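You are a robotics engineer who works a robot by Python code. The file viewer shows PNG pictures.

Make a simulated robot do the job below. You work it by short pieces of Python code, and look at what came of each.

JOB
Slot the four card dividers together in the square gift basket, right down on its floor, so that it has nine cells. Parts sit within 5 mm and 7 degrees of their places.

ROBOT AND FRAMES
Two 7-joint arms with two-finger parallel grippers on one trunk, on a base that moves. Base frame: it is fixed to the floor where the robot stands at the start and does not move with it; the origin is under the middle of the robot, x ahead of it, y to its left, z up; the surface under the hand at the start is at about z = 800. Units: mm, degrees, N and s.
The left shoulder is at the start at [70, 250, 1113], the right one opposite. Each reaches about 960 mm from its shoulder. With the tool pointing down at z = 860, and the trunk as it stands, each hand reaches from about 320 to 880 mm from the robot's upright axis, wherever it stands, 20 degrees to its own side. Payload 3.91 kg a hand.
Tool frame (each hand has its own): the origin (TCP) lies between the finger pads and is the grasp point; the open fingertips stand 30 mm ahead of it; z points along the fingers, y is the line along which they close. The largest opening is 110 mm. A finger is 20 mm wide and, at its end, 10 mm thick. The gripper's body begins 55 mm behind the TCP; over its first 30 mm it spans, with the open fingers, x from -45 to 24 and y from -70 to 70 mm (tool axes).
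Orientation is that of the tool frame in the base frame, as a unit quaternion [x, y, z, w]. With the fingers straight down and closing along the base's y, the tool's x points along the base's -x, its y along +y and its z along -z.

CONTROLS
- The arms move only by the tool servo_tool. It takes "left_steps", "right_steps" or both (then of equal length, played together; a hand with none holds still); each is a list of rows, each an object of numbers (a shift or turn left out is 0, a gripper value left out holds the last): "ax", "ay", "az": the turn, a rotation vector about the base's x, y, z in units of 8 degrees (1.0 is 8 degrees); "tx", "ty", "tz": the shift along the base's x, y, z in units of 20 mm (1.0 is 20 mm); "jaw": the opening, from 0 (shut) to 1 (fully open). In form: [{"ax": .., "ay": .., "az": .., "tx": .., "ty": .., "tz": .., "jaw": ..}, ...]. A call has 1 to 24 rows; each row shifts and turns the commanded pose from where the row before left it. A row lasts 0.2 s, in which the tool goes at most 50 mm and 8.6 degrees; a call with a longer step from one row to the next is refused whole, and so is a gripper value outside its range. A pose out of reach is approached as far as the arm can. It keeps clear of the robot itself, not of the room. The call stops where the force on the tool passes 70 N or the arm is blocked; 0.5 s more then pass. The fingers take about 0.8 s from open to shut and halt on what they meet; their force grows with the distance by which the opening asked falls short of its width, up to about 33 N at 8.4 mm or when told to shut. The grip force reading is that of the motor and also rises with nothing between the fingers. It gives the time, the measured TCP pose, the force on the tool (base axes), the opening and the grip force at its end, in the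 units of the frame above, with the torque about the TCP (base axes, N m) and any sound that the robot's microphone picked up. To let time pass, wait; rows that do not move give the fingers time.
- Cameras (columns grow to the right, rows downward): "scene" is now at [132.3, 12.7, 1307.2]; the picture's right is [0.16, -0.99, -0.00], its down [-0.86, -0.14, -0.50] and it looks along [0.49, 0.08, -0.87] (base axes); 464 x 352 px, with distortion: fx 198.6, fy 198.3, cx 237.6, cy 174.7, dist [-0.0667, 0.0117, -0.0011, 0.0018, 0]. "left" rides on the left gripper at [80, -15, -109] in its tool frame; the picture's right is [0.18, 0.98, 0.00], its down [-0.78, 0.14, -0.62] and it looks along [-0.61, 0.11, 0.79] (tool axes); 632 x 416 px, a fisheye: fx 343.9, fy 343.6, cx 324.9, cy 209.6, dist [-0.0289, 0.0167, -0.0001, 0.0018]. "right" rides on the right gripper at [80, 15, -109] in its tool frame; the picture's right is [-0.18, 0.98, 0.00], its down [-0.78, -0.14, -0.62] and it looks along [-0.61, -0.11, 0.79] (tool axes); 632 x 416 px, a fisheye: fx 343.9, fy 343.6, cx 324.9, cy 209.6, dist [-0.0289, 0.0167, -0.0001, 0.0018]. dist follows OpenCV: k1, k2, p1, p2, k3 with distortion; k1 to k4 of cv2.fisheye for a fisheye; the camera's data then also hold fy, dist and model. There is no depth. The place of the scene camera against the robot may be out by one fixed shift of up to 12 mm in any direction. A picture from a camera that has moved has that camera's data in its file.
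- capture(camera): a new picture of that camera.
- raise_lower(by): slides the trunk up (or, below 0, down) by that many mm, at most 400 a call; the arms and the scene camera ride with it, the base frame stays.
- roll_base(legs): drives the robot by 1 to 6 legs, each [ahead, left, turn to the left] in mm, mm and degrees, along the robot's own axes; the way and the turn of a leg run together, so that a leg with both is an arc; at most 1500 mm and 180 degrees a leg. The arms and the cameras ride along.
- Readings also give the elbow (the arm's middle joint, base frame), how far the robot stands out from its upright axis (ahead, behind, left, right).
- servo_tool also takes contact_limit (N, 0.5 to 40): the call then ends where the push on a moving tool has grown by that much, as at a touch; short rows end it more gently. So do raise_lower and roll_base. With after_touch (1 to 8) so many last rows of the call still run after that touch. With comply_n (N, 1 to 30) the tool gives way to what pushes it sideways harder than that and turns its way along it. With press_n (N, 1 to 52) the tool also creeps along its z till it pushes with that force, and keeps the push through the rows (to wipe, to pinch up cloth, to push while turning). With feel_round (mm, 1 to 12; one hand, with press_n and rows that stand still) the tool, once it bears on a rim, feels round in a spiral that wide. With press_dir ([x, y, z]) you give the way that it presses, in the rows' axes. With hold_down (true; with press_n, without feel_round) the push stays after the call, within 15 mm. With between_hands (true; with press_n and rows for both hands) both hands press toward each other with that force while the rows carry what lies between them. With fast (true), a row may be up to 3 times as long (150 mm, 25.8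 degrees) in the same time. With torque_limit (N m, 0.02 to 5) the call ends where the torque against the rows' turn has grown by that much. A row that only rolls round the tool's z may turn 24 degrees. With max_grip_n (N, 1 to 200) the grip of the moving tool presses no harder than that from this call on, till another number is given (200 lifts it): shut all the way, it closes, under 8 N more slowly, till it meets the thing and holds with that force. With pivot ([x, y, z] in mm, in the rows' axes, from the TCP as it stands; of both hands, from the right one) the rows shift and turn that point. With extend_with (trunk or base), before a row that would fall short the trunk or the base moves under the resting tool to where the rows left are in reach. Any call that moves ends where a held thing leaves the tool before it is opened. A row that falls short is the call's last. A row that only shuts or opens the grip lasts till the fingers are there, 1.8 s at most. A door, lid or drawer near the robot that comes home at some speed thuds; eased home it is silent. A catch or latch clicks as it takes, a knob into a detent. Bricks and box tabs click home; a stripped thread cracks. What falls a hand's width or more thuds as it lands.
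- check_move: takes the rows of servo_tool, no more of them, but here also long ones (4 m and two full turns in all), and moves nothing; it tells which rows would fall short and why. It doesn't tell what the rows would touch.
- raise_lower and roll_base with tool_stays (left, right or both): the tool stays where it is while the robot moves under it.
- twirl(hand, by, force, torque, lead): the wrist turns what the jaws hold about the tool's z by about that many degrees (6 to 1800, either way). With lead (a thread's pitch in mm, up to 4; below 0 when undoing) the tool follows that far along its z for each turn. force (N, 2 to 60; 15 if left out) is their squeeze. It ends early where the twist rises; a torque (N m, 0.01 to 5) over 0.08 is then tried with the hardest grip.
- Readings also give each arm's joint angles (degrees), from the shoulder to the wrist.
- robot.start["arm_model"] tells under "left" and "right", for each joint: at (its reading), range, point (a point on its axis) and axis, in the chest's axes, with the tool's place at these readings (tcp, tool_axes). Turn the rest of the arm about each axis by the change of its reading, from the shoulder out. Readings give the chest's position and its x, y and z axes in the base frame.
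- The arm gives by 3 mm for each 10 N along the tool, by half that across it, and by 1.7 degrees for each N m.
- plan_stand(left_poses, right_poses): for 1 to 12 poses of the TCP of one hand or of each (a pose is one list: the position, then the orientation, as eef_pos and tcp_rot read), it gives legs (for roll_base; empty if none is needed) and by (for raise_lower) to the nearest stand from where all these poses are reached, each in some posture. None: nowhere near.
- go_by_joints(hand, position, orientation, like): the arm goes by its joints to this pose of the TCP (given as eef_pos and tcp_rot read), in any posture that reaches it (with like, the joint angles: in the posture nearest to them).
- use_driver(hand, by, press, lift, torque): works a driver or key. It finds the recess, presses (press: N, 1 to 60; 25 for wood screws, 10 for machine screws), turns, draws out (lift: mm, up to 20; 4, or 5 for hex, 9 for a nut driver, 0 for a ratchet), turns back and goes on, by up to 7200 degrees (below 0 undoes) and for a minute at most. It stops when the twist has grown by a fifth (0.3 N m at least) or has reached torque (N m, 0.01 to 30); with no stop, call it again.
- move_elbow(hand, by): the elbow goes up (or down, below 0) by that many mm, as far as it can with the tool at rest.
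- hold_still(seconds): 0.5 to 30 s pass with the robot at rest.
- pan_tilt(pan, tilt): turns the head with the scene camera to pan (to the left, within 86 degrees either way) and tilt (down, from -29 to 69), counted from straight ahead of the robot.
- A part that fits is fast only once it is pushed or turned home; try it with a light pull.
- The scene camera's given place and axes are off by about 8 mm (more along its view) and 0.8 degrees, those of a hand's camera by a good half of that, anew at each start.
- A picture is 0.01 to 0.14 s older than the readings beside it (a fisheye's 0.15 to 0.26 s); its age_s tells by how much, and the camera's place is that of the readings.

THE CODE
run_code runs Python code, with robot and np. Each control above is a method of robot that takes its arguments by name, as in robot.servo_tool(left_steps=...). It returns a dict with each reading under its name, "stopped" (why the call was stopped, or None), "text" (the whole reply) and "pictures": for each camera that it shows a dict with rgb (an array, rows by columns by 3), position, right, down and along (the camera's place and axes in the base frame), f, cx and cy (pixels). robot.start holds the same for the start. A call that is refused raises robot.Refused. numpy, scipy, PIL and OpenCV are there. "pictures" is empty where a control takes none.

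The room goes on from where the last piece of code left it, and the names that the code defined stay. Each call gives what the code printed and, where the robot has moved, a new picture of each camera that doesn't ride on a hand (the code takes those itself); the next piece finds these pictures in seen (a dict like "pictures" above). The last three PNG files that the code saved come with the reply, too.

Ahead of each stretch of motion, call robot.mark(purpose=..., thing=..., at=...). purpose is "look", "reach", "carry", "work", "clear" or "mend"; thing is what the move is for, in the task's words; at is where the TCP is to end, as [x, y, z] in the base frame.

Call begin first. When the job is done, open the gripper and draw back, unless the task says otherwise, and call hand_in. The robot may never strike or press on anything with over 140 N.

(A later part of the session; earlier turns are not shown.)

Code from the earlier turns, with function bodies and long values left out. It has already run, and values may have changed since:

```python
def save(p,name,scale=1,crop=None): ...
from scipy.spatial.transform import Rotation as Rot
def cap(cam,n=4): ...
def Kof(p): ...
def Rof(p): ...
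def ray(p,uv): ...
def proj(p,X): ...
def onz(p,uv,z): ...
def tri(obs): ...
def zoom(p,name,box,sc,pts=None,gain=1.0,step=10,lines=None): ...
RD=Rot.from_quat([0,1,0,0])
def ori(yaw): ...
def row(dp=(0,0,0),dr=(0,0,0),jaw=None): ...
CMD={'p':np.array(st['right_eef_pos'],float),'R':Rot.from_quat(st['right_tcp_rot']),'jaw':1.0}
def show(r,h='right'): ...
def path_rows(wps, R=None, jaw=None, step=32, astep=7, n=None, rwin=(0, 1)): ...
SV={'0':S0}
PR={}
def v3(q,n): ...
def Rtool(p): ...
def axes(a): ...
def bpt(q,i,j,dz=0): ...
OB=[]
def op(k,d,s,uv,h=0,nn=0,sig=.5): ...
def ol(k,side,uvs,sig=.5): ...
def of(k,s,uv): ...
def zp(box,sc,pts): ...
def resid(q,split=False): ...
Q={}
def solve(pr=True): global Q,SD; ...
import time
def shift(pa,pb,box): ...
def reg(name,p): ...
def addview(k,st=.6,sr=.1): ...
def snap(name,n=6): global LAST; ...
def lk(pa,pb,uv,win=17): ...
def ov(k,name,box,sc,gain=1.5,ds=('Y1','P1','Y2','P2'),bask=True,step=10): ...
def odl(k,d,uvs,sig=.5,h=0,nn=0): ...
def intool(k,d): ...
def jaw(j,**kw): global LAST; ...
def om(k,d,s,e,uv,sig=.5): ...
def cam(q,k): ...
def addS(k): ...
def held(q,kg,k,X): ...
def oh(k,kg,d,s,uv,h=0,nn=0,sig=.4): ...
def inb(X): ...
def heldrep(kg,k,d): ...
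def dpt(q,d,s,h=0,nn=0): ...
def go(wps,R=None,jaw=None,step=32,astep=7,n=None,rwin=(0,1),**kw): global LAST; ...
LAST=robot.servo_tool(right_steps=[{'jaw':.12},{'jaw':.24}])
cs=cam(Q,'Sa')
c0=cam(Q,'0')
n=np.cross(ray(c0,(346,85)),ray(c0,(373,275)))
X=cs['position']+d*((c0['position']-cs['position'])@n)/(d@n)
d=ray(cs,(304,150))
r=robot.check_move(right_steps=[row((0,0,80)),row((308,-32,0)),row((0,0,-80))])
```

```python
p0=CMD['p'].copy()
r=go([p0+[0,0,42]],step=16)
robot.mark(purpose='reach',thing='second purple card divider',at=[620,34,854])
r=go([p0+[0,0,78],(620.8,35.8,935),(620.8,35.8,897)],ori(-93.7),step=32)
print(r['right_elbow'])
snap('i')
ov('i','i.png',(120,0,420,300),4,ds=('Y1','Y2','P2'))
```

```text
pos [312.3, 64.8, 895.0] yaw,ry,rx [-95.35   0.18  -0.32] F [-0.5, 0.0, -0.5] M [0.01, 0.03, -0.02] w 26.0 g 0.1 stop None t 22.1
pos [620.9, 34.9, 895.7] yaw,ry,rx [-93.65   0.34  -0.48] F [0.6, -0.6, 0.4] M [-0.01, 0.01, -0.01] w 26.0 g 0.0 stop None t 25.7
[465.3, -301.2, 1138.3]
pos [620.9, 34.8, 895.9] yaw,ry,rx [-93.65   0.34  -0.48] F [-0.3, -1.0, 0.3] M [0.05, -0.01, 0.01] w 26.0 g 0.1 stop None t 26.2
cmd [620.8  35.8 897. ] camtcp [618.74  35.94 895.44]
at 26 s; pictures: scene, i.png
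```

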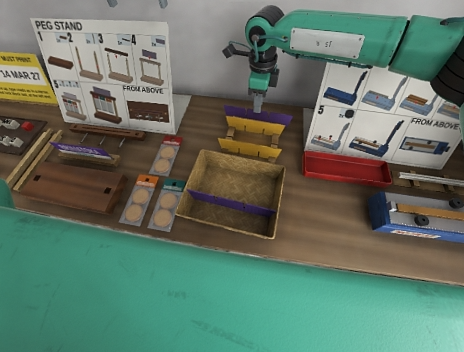

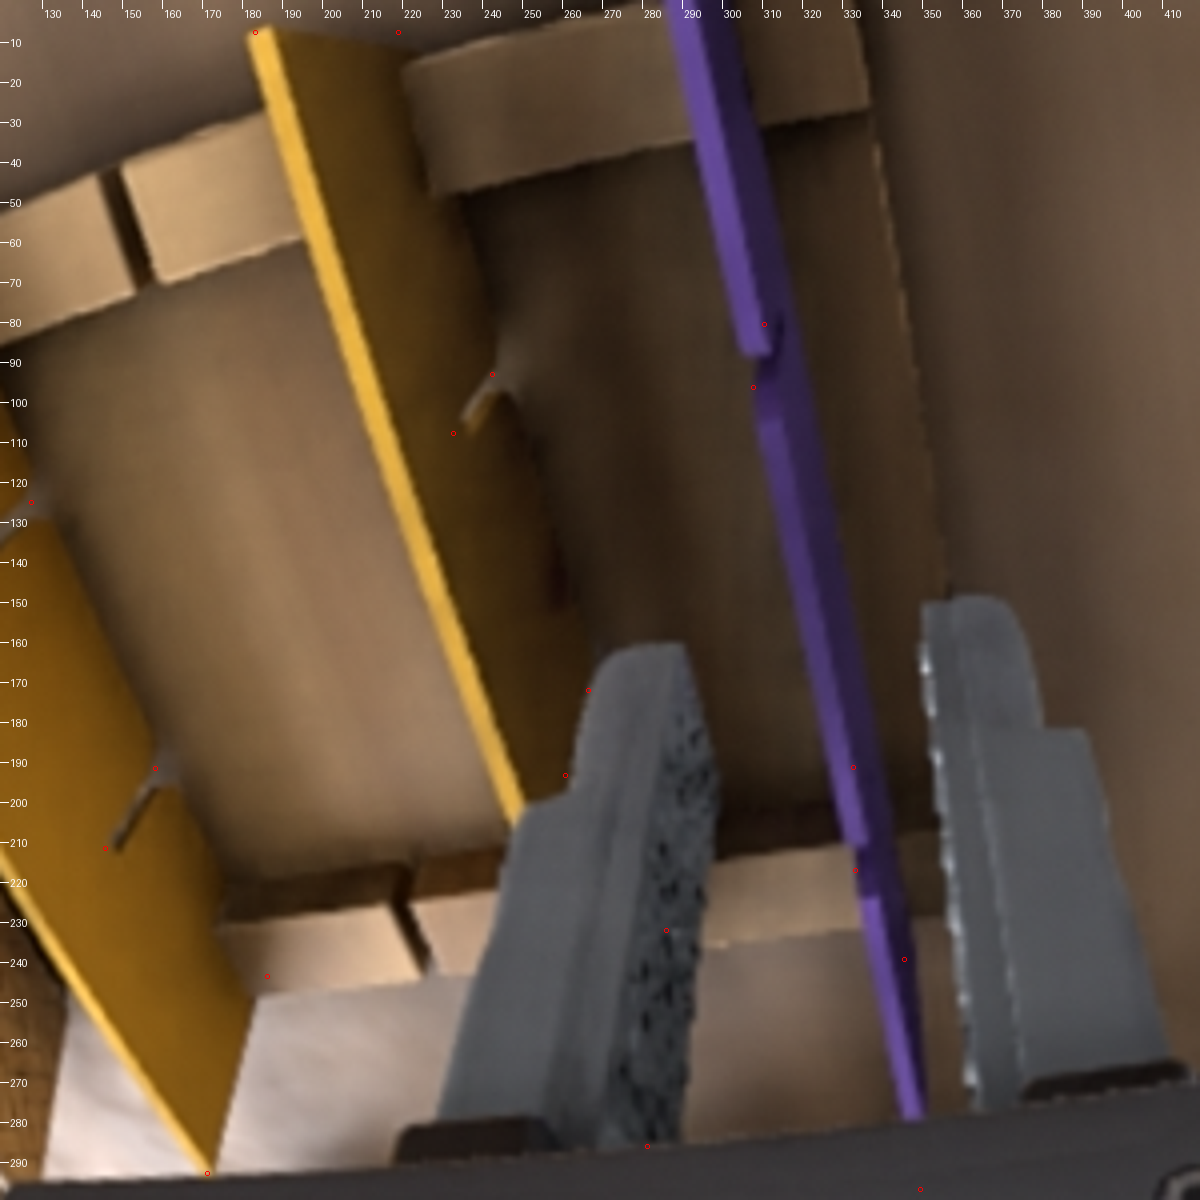

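```python
for i in (127,126): del OB[i]
b=(120,0)
om('i','P2',1,1,zp(b,4,[(758,356)])[0]);om('i','P2',1,-1,zp(b,4,[(769,420)])[0]);om('i','P2',-1,1,zp(b,4,[(857,846)])[0]);om('i','P2',-1,-1,zp(b,4,[(869,897)])[0])
odl('i','P2',zp(b,4,[(684,15),(718,180),(808,610),(913,1110)]))
odl('i','Y2',zp(b,4,[(315,230),(383,450),(445,630),(513,812)]));op('i','Y2','+',zp(b,4,[(259,30)])[0])
odl('i','Y1',zp(b,4,[(8,872),(108,1027),(203,1162)]))
op('i','Y2','s+',zp(b,4,[(466,428)])[0],.5,1.5,1);op('i','Y1','s-',zp(b,4,[(115,847)])[0],.5,1.5,1)
solve();intool('i','P2');intool('e','P1')
c=cam(Q,'i');dd=dpt(Q,'P2',0)-c['T'];print(dd,(Rot.from_matrix(c['Rt'])*RD.inv()).as_euler('zyx',degrees=True))
if np.abs(dd[:2]).max()<2.5:
    r=go([CMD['p']+[dd[0],dd[1],dd[2]-1.8]],jaw=0.16,step=14)
    r=jaw(0);snap('j')
    ov('j','j.png',(120,0,420,300),4,ds=('Y1','Y2','P2'))
```

```text
rms 0.7415665729505825
ht0=3.44±0.81; hr0=0.11±0.08; st0=4.47±1.75; sr0=0.17±0.29; lt0=-3.01±2.03; lr0=-0.21±0.25; ht1=1.10±0.31; hr1=0.31±0.09; st1=6.56±2.55; sr1=0.09±0.23; lt1=2.32±1.80; lr1=0.14±0.26; ht2=1.82±1.26; hr2=-0.27±0.11; st2=-20.29±2.33; sr2=-0.20±0.16; lt2=4.24±2.66; lr2=-0.28±0.19; Y1x=483.80±0.35; Y1y=43.94±0.67; Y1a=-3.62±0.14; P1x=528.34±0.33; P1y=40.66±0.65; P1a=-3.69±0.13; Y2x=573.41±0.35; Y2y=38.06±0.65; Y2a=-3.76±0.14; P2x=618.24±0.40; P2y=35.12±0.64; P2a=-3.77±0.13; zt=854.25±1.37; H=51.08±0.53; LP=219.54±0.63; LY=180.36±0.50; sP=71.24±0.25; sY=58.85±0.40; Bx=339.18±0.51; By=64.60±0.81; Ba=-5.25±0.13; BA=187.85±0.51; BB=227.45±0.66; Bz=856.42±1.37; xf=9.76±0.87; zf=30.01±0.94; yf=0.74±0.26; tap=9.07±0.43; mw=8.94±0.23; tapY=7.67±0.87
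big 46 a p [457.5  31.5] [-3.07 -0.95]
big 112 e l [154.5  69.5] [ 0.26  2.7   2.63 -1.05]
P2 top centre in tool [-0.52  0.37 40.71] u [57.3   0.05 -0.45] n [-0.05 57.3  -0.38] T [618.19  35.96 894.95] dv [-0.55  0.02 -0.49] [-0.06  0.02 -0.02]
P1 top centre in tool [ 0.19  0.2  -1.65] u [57.3   0.32 -0.  ] n [-0.32 57.3   0.04] T [528.13  40.48 852.6 ] dv [-0.09 -0.6   0.71] [ 0.07  0.   -0.  ]
[  0.04  -0.85 -40.7 ] [-93.72   0.41  -0.42]
pos [620.6, 34.8, 853.4] yaw,ry,rx [-93.65   0.01  -0.16] F [0.5, -0.5, -1.1] M [0.01, 0.01, -0.02] w 19.0 g 0.0 stop None t 27.8
pos [619.8, 33.9, 854.1] yaw,ry,rx [-93.65   0.09  -0.24] F [0.4, 0.6, 0.7] M [-0.02, -0.02, 0.03] w 2.2 g 33.1 stop None t 29.4
pos [619.9, 33.9, 854.1] yaw,ry,rx [-93.65   0.09  -0.24] F [-0.4, 0.2, 0.0] M [0.04, -0.03, 0.01] w 2.2 g 32.7 stop None t 29.9
cmd [620.84  34.95 854.5 ] camtcp [618.84  34.5  851.78]
at 30 s; pictures: scene, j.png
```

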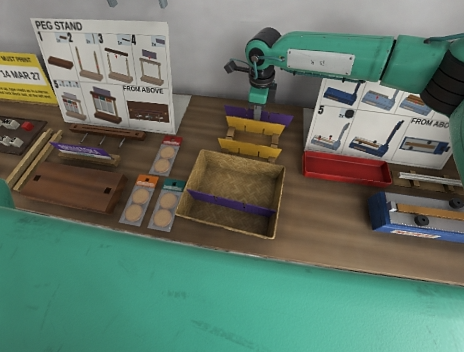

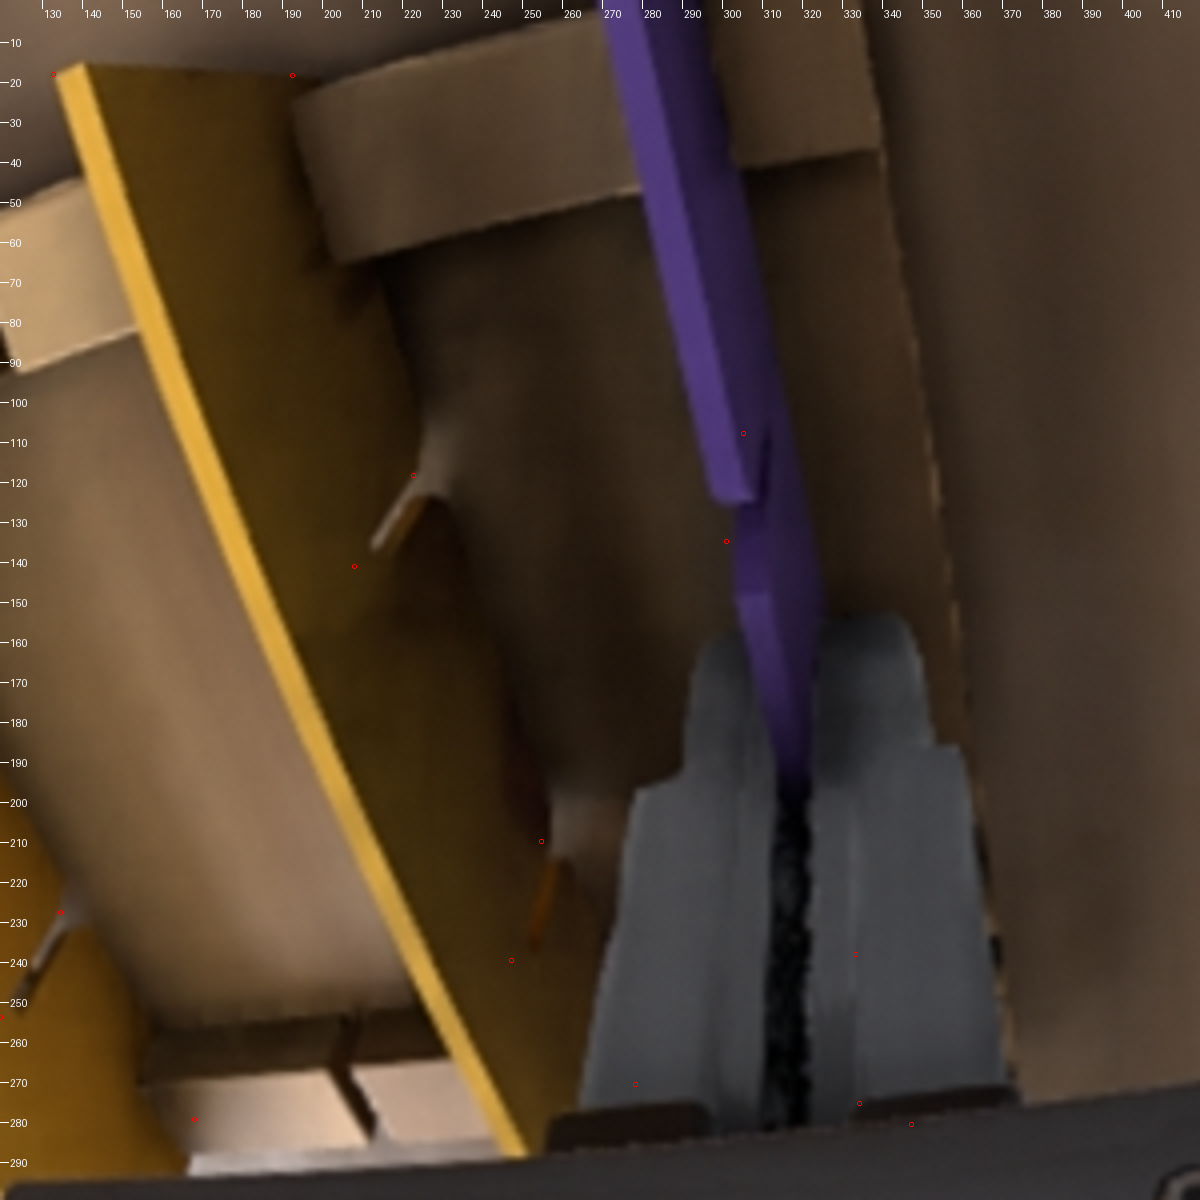

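```python
b=(120,0)
om('j','P2',1,1,zp(b,4,[(733,502)])[0]);om('j','P2',1,-1,zp(b,4,[(751,594)])[0])
odl('j','P2',zp(b,4,[(619,15),(672,240),(725,470)]))
odl('j','Y2',zp(b,4,[(157,325),(238,545),(330,780),(513,1145)]));op('j','Y2','+',zp(b,4,[(69,69)])[0])
robot.mark(purpose='carry',thing='second purple card divider',at=[370,60,854])
n_,u_=axes(Q['Ba']);BC=np.array([Q['Bx'],Q['By'],0])
tgt=BC+n_*29.6;print(tgt)
p0=CMD['p'].copy()
r=go([p0+[0,0,25]],step=12)
r=go([p0+[0,0,85],p0+[-40,4,100],(tgt[0]+2.7,tgt[1]+.3,952),(tgt[0]+2.7,tgt[1]+.3,915)],ori(-95.2),step=28,rwin=(.3,.9))
snap('k')
PR.update(PAx=(310,None),PAy=(67,None),PAa=(-5.3,None),PAz=(854.2,2));Q.update(PAx=310,PAy=67,PAa=-5.3,PAz=854.2)
ov('k','k1.png',(60,0,330,300),4,ds=('PA',),gain=1.2)
ov('k','k2.png',(330,0,600,300),4,ds=('Y1','Y2'),gain=1.2)
ov('h','h.png',(250,0,400,300),4,ds=('PA',),gain=1.4)
```

```text
[368.65  61.89   0.  ]
pos [618.8, 33.7, 879.6] yaw,ry,rx [-93.65   0.09  -0.24] F [-0.1, 1.0, 0.0] M [-0.02, -0.02, -0.01] w 2.2 g 32.9 stop None t 30.9
pos [370.2, 59.5, 915.3] yaw,ry,rx [-95.27   0.16   0.01] F [-0.3, -0.2, 0.1] M [0.0, -0.01, 0.02] w 2.2 g 33.0 stop None t 34.4
pos [370.4, 59.5, 915.5] yaw,ry,rx [-95.27   0.16   0.01] F [-0.1, -0.1, -0.5] M [0.01, 0.0, 0.02] w 2.2 g 32.6 stop None t 34.9
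cmd [371.35  62.19 915.  ] camtcp [368.83  62.82 913.02]
at 35 s; pictures: scene, k1.png, k2.png, h.png
```

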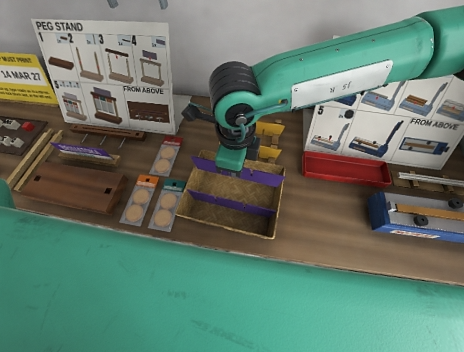

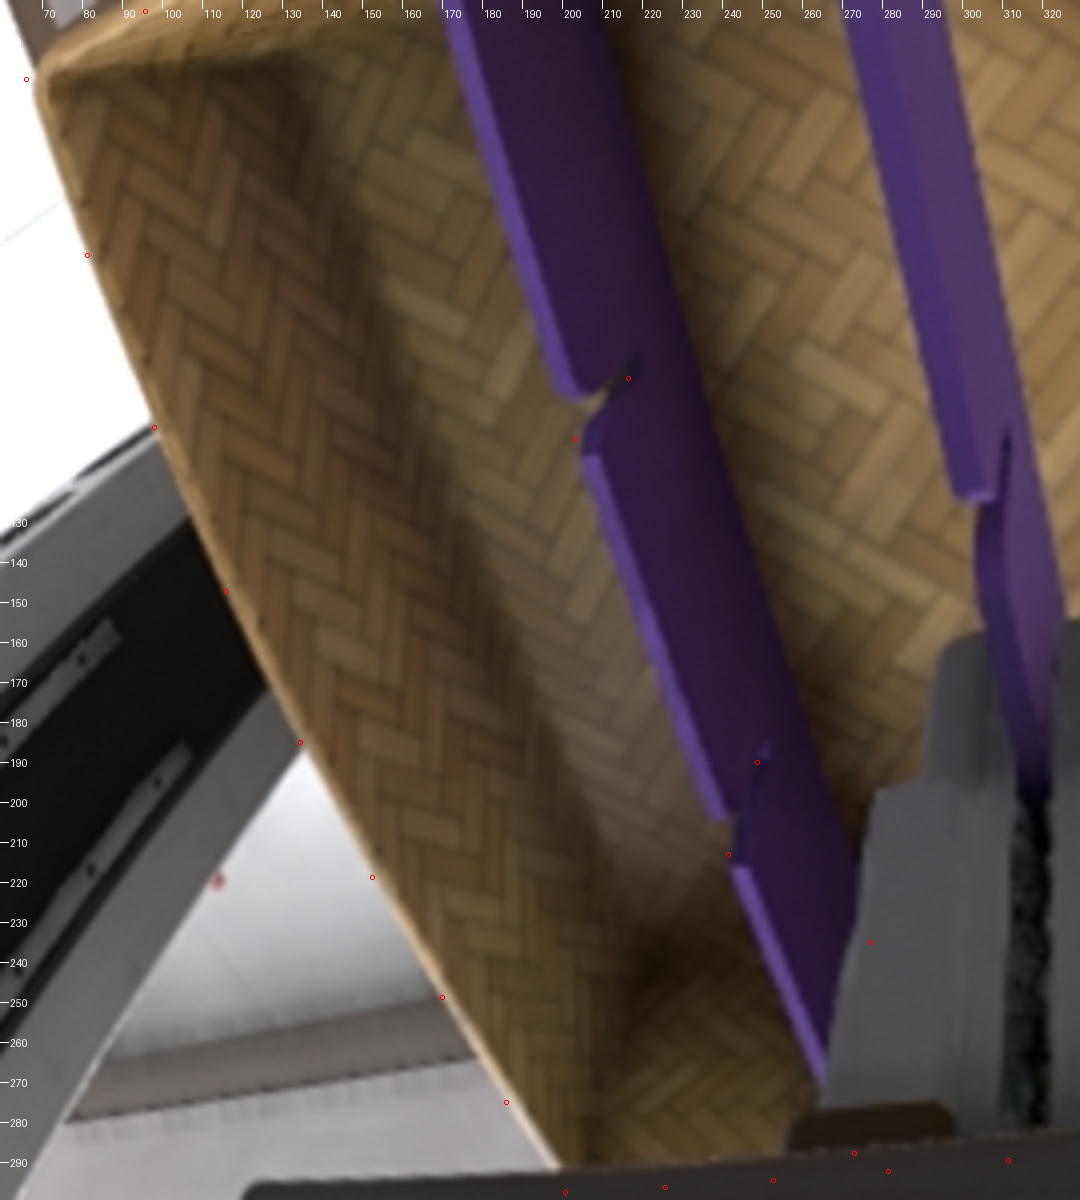

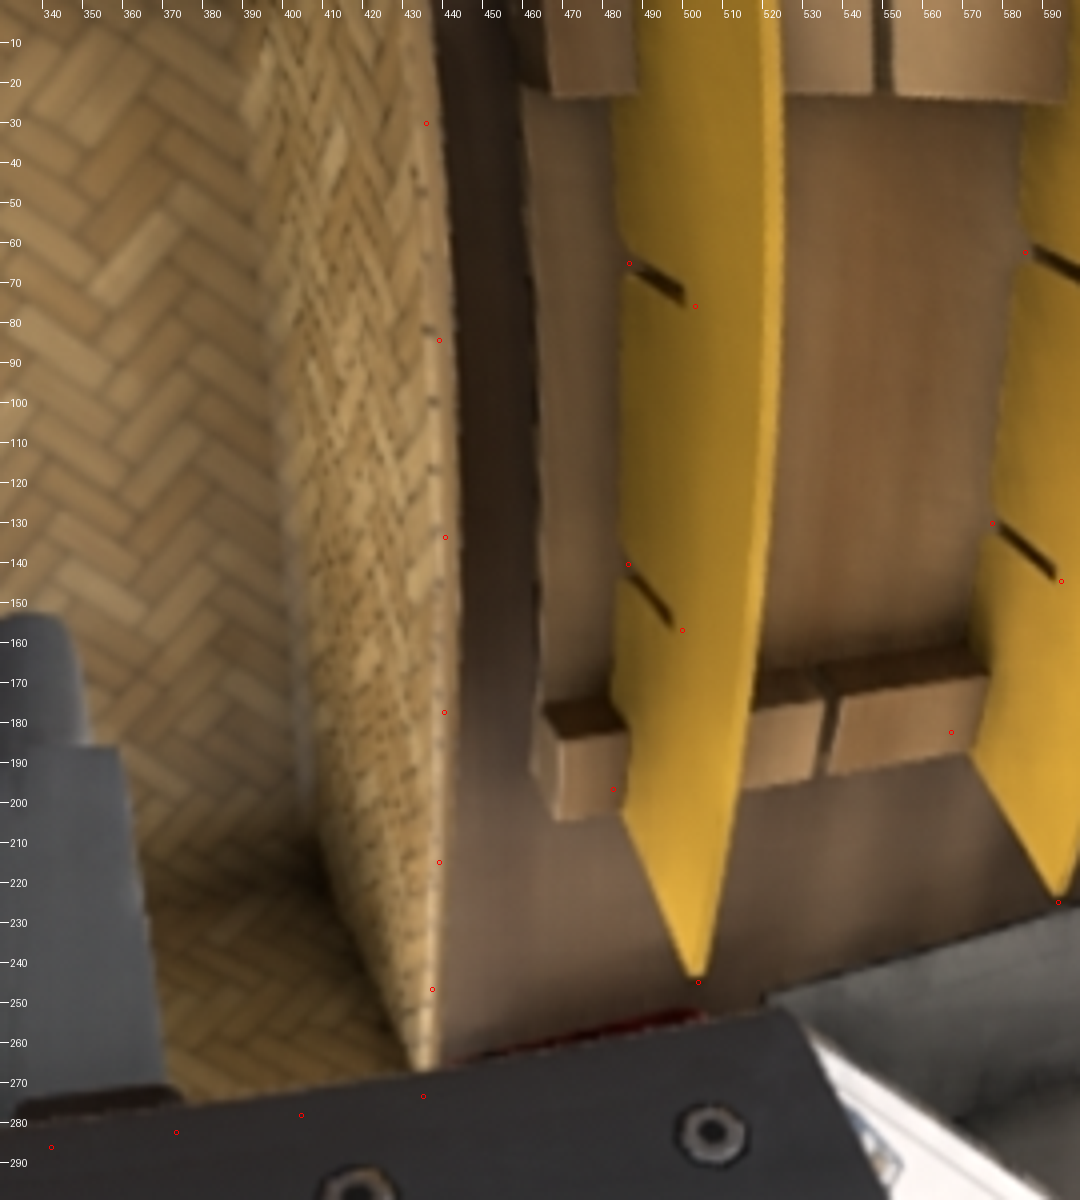

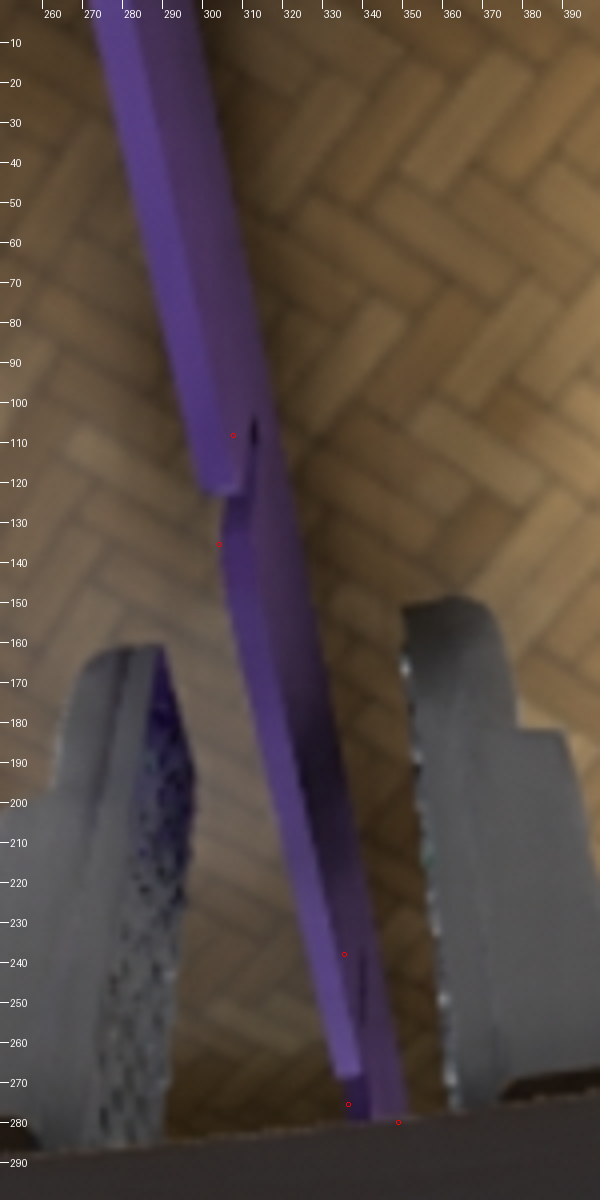

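```python
b=(60,0)
om('k','PA',1,1,zp(b,4,[(569,396)])[0]);om('k','PA',1,-1,zp(b,4,[(590,456)])[0]);om('k','PA',-1,1,zp(b,4,[(723,821)])[0]);om('k','PA',-1,-1,zp(b,4,[(739,866)])[0])
odl('k','PA',zp(b,4,[(455,15),(505,195),(641,608),(693,745),(770,945),(815,1055)]))
odl('k','PA',zp(b,4,[(640,160),(692,360),(757,580),(812,740)]),h=1,nn=1.5,sig=.8)
ol('k','near',zp(b,4,[(60,150),(115,305),(175,460),(243,620),(282,702)]))
ol('k','left',zp(b,4,[(75,42),(130,14)]),.8)
b=(330,0)
ol('k','far',zp(b,4,[(423,20),(438,200),(449,450),(449,700),(440,900),(429,1055)]),.6)
op('k','Y1','-',zp(b,4,[(696,976)])[0]);op('k','Y2','-',zp(b,4,[(1060,896)])[0])
odl('k','Y1',zp(b,4,[(770,20),(774,250),(768,480),(752,660)]))
for d,s,uv in [('Y1','s+',(685,297)),('Y1','s-',(673,622)),('Y2','s-',(1057,574))]: op('k',d,s,zp(b,4,[uv])[0],.5,-1.5,.8)
b=(250,0)
om('h','PA',1,1,zp(b,4,[(222,494)])[0]);om('h','PA',-1,1,zp(b,4,[(349,1077)])[0])
odl('h','PA',zp(b,4,[(113,15),(165,245),(262,700),(320,950)]))
t0=time.time();solve();print(time.time()-t0)
print('PA',inb(dpt(Q,'PA','s-')),inb(dpt(Q,'PA','s+')))
print('P2',inb(held(Q,'j','k',dpt(Q,'P2','s-'))),inb(held(Q,'j','k',dpt(Q,'P2','s+'))))
heldrep('j','k','P2');intool('h','PA');intool('j','P2')
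```

```text
rms 0.7796102158337708
ht0=3.60±0.75; hr0=0.13±0.07; st0=4.94±1.68; sr0=0.20±0.29; lt0=-2.80±1.99; lr0=-0.22±0.25; ht1=1.22±0.28; hr1=0.29±0.08; st1=6.90±2.54; sr1=0.11±0.23; lt1=2.60±1.78; lr1=0.11±0.26; ht2=1.84±1.08; hr2=-0.21±0.10; st2=-20.39±2.19; sr2=-0.28±0.15; lt2=4.28±2.63; lr2=-0.33±0.19; Y1x=483.99±0.30; Y1y=44.00±0.64; Y1a=-3.70±0.13; P1x=528.60±0.30; P1y=40.60±0.62; P1a=-3.77±0.12; Y2x=573.77±0.32; Y2y=38.19±0.62; Y2a=-3.82±0.13; P2x=618.52±0.35; P2y=34.87±0.62; P2a=-3.80±0.12; zt=853.92±1.13; H=50.85±0.45; LP=219.71±0.56; LY=180.80±0.43; sP=71.18±0.21; sY=58.81±0.35; Bx=339.55±0.40; By=64.79±0.73; Ba=-5.38±0.11; BA=187.88±0.44; BB=227.33±0.57; Bz=856.34±1.15; xf=9.88±0.81; zf=30.00±0.89; yf=0.74±0.25; tap=9.15±0.42; mw=8.91±0.16; tapY=7.86±0.86; PAx=310.57±0.45; PAy=67.77±0.81; PAa=-5.53±0.14; PAz=854.24±1.17
big 46 a p [457.5  31.5] [-2.77 -1.08]
big 96 d p [496.    69.75] [-0.15  3.01]
big 112 e l [154.5  69.5] [ 0.41  2.83  2.73 -0.98]
big 118 e p [415.5 109. ] [ 0.15 -2.83]
big 135 i p [311.75 104.5 ] [0.09 2.67]
8.366636276245117
PA [-29.23 -35.34 854.24] [-29.04  35.84 854.24]
P2 [ 29.43 -36.02 915.19] [ 29.38  35.17 915.58]
P2 0 0 [ 29.41  -0.43 915.38]
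P2 0 1 [ 29.42  -0.15 864.53]
P2 - 1 [  29.48 -100.85  863.98]
P2 + 1 [ 29.36 100.56 865.08]
tool in basket [ 28.97  -0.17 913.55] [-95.16   0.08   0.2 ] dv [-0.46 -0.92  0.53] [ 0.02 -0.08  0.03]
PA top centre in tool [ 0.44  1.17 -2.44] u [57.3   0.33 -0.31] n [-0.33 57.3  -0.14] T [309.35  67.43 851.8 ] dv [-0.28  0.47 -0.06] [-0.   -0.    0.04]
P2 top centre in tool [-0.25  0.43 -1.83] u [57.3   0.19 -0.13] n [-0.19 57.3  -0.11] T [618.09  35.14 852.09] dv [-0.75  0.65  0.31] [-0.01  0.06  0.02]
at 35 s; pictures: none, as the robot has not moved
```

```python
r=go([CMD['p']+[0.05,0.6,-54]],Rot.from_euler('x',-.15,degrees=True)*ori(-95.4),step=15)
r=go([CMD['p']+[0,0,-12]],n=12,contact_limit=3)
snap('l')
ov('l','k1.png',(30,0,330,300),4,ds=('PA',),gain=1.4)
ov('Sl','sf.png',(150,120,320,270),7,ds=())
```

```text
pos [369.3, 62.2, 861.6] yaw,ry,rx [-95.27   0.16   0.01] F [0.0, 1.0, -0.2] M [-0.07, 0.0, -0.01] w 2.2 g 33.2 stop None t 36.3
pos [370.4, 60.7, 854.3] yaw,ry,rx [-95.27   0.16   0.01] F [0.1, 0.6, 0.1] M [0.02, 0.02, 0.0] w 2.2 g 32.6 stop stopped in row 9 (right hand): the force on the tool changed by as much as was asked; the commanded pose now lies on the row's line, as far along as the tool got t 38.5
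pos [370.4, 60.7, 854.3] yaw,ry,rx [-95.27   0.16   0.01] F [0.7, -0.3, 0.5] M [0.0, 0.02, 0.04] w 2.2 g 32.7 stop None t 39.0
cmd [371.4   62.79 853.8 ] camtcp [369.04  62.57 852.75]
at 39 s; pictures: scene, k1.png, sf.png
```

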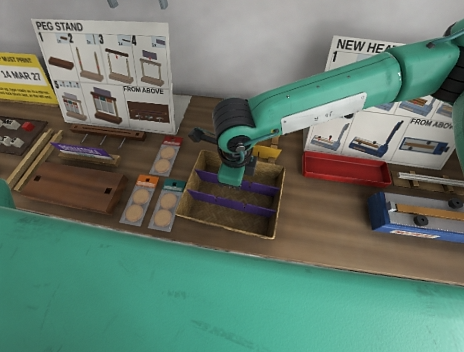

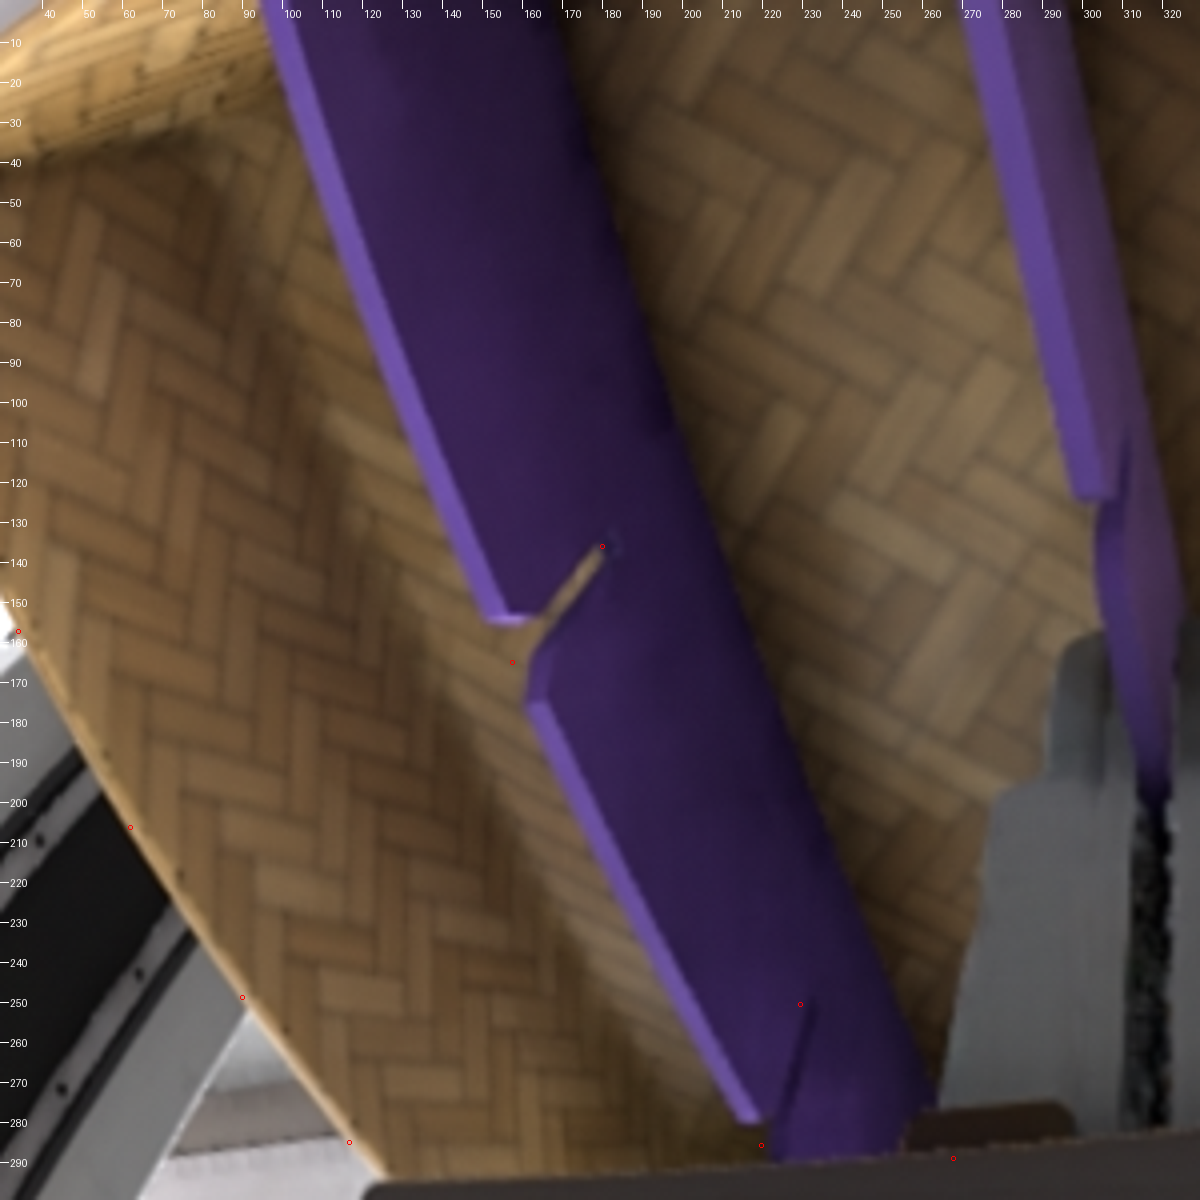

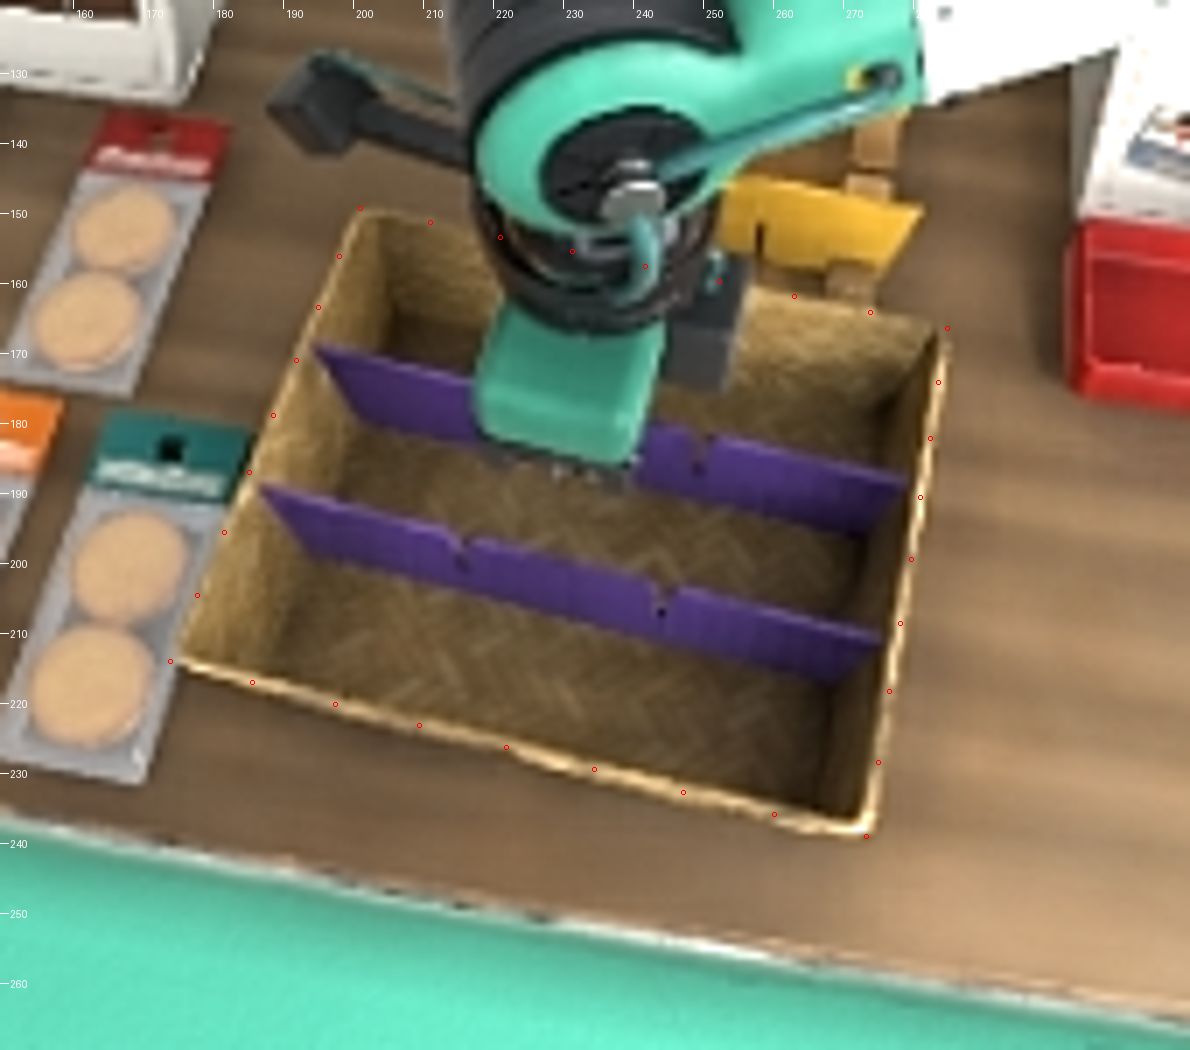

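```python
robot.mark(purpose='clear',thing='second purple card divider',at=[370,61,896])
LAST=robot.servo_tool(right_steps=[{'jaw':.12},{'jaw':.24}]);CMD['jaw']=.24;show(LAST)
snap('m')
PR.update(PBx=(369.5,None),PBy=(62.2,None),PBa=(-5.3,None),PBz=(854.2,2));Q.update(PBx=369.5,PBy=62.2,PBa=-5.3,PBz=854.2)
ov('m','k1.png',(70,0,380,300),4,ds=('PA','PB'),gain=1.4)
ov('m','k2.png',(380,0,632,300),4,ds=('Y1',),gain=1.2)
```

```text
pos [370.7, 61.2, 853.9] yaw,ry,rx [-95.27   0.19  -0.64] F [0.4, -0.3, 0.1] M [-0.01, -0.01, -0.01] w 26.2 g 0.0 stop None t 40.2
pos [370.8, 61.2, 854.0] yaw,ry,rx [-95.27   0.11  -0.56] F [-0.4, -0.4, 0.3] M [0.0, 0.01, 0.01] w 26.2 g 0.0 stop None t 40.7
cmd [371.4   62.79 853.8 ] camtcp [369.46  63.85 852.76]
at 41 s; pictures: scene, k1.png, k2.png
```

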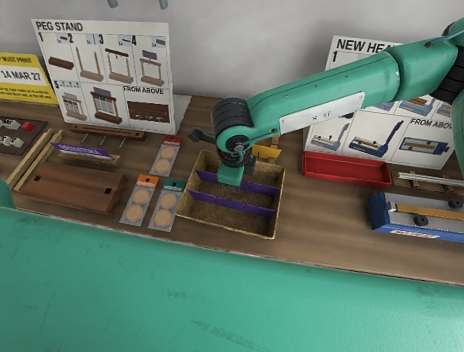

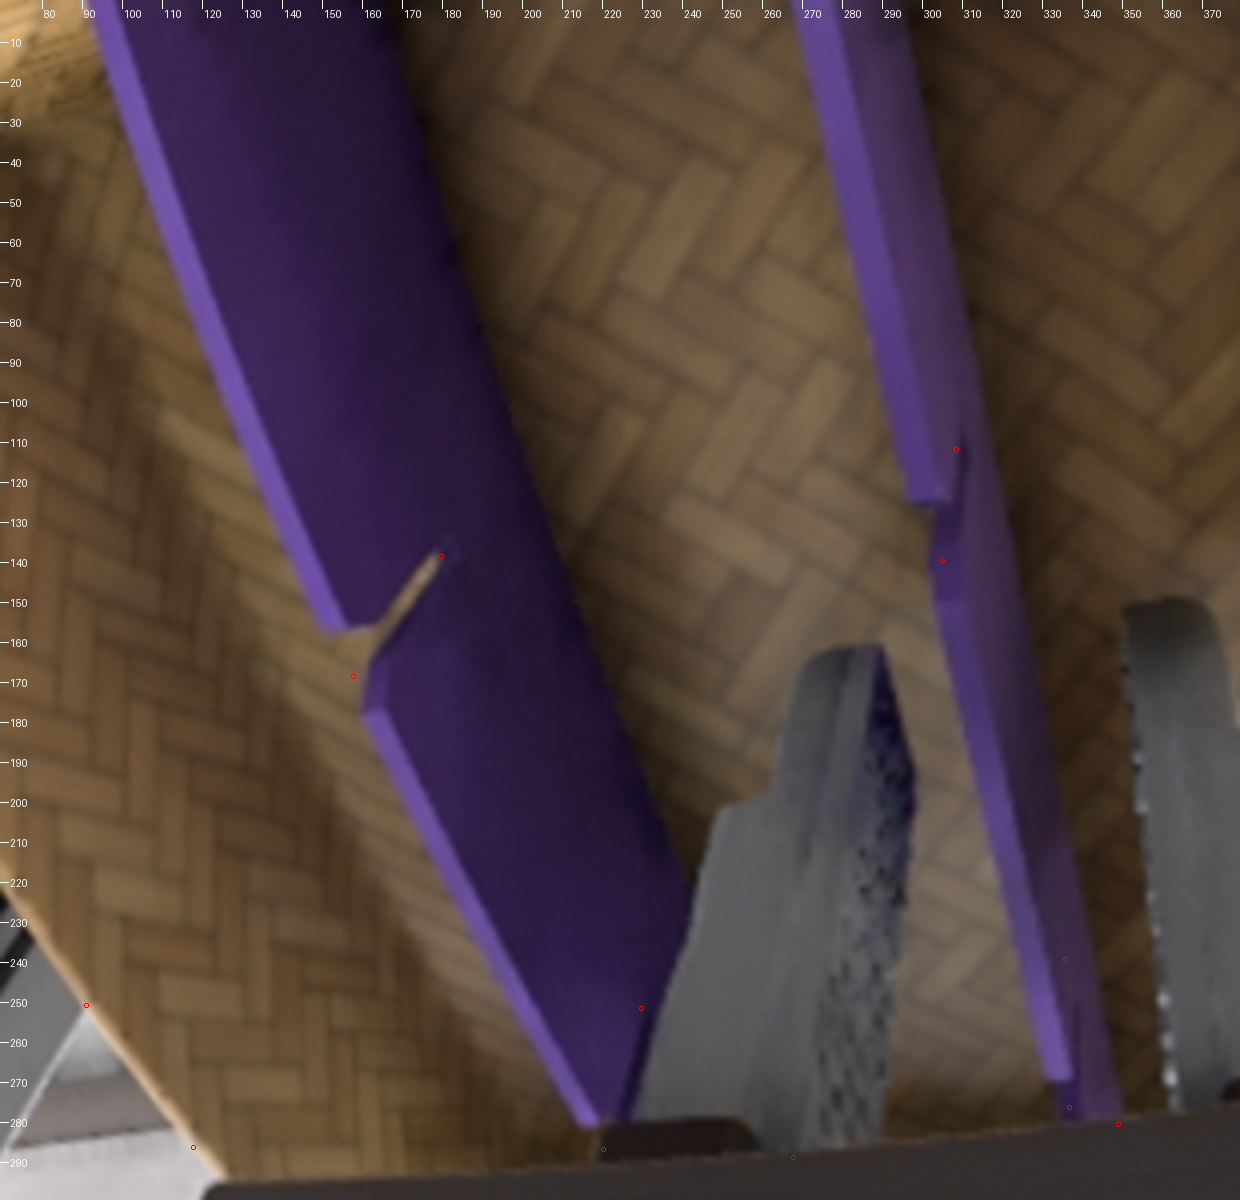

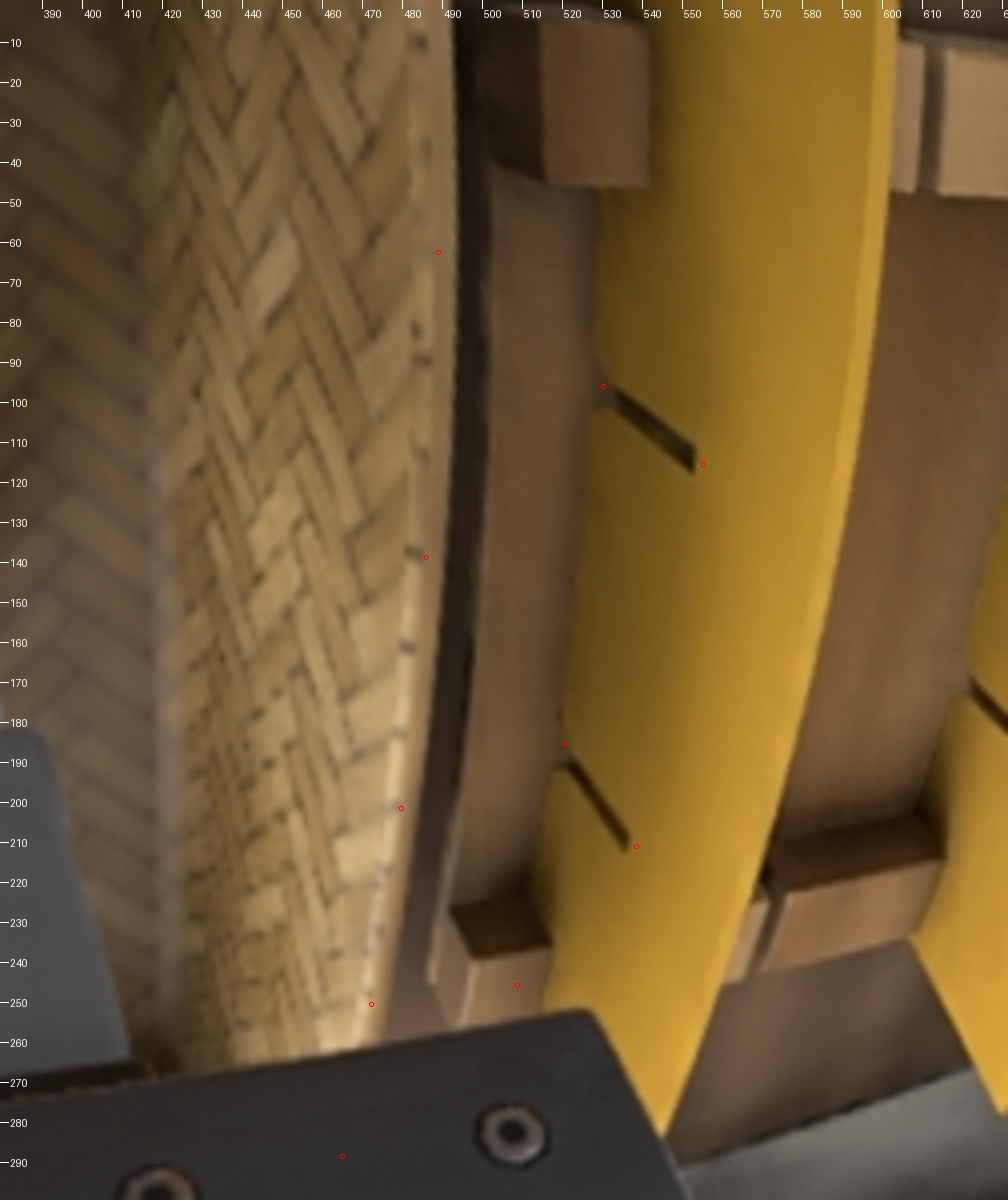

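```python
b=(70,0)
om('m','PA',1,1,zp(b,4,[(334,633)])[0]);om('m','PA',1,-1,zp(b,4,[(371,708)])[0]);om('m','PA',-1,1,zp(b,4,[(589,1127)])[0])
odl('m','PA',zp(b,4,[(104,15),(177,235),(256,440),(320,600),(480,925),(570,1092)]))
om('m','PB',1,1,zp(b,4,[(928,505)])[0]);om('m','PB',1,-1,zp(b,4,[(947,599)])[0]);om('m','PB',-1,1,zp(b,4,[(1059,1081)])[0])
odl('m','PB',zp(b,4,[(813,15),(866,240),(919,470),(1010,870),(1050,1045)]))
b=(380,0)
op('m','Y1','s+',zp(b,4,[(695,461)])[0],.5,-1.5,.7);op('m','Y1','s-',zp(b,4,[(629,845)])[0],.5,-1.5,.7)
odl('m','Y1',zp(b,4,[(886,20),(876,230),(843,470),(795,690),(728,950)]))
ol('m','far',zp(b,4,[(439,30),(443,300),(428,600),(400,850),(375,1020)]),1)
b=(30,0)
om('l','PA',1,1,zp(b,4,[(499,624)])[0]);om('l','PA',1,-1,zp(b,4,[(534,701)])[0]);om('l','PA',-1,1,zp(b,4,[(750,1123)])[0])
odl('l','PA',zp(b,4,[(273,15),(346,232),(420,430),(622,880),(725,1078)]))
p0=CMD['p'].copy()
r=go([p0+[0,0,42]],step=16)
robot.mark(purpose='reach',thing='first yellow card divider',at=[486,43,854])
r=go([p0+[0,0,62],(486.2,44.2,916),(486.2,44.2,897)],ori(-93.7),step=28)
snap('n')
ov('n','n.png',(220,0,520,300),4,ds=('Y1','Y2'))
ov('n','n2.png',(0,0,300,300),4,ds=('PA','PB'))
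```

```text
pos [370.0, 61.8, 895.5] yaw,ry,rx [-95.27   0.19  -0.64] F [-0.1, 0.7, -0.3] M [0.0, 0.02, -0.04] w 26.2 g 0.1 stop None t 41.9
pos [485.4, 43.1, 897.2] yaw,ry,rx [-93.73   0.25  -0.07] F [0.6, 0.0, 0.6] M [0.01, 0.01, 0.02] w 26.2 g 0.1 stop None t 43.6
pos [485.3, 43.3, 897.4] yaw,ry,rx [-93.73   0.17  -0.16] F [0.9, 0.5, -0.5] M [0.02, -0.01, -0.01] w 26.2 g 0.0 stop None t 44.1
cmd [486.2  44.2 897. ] camtcp [483.32  44.85 896.4 ]
at 44 s; pictures: scene, n.png, n2.png
```

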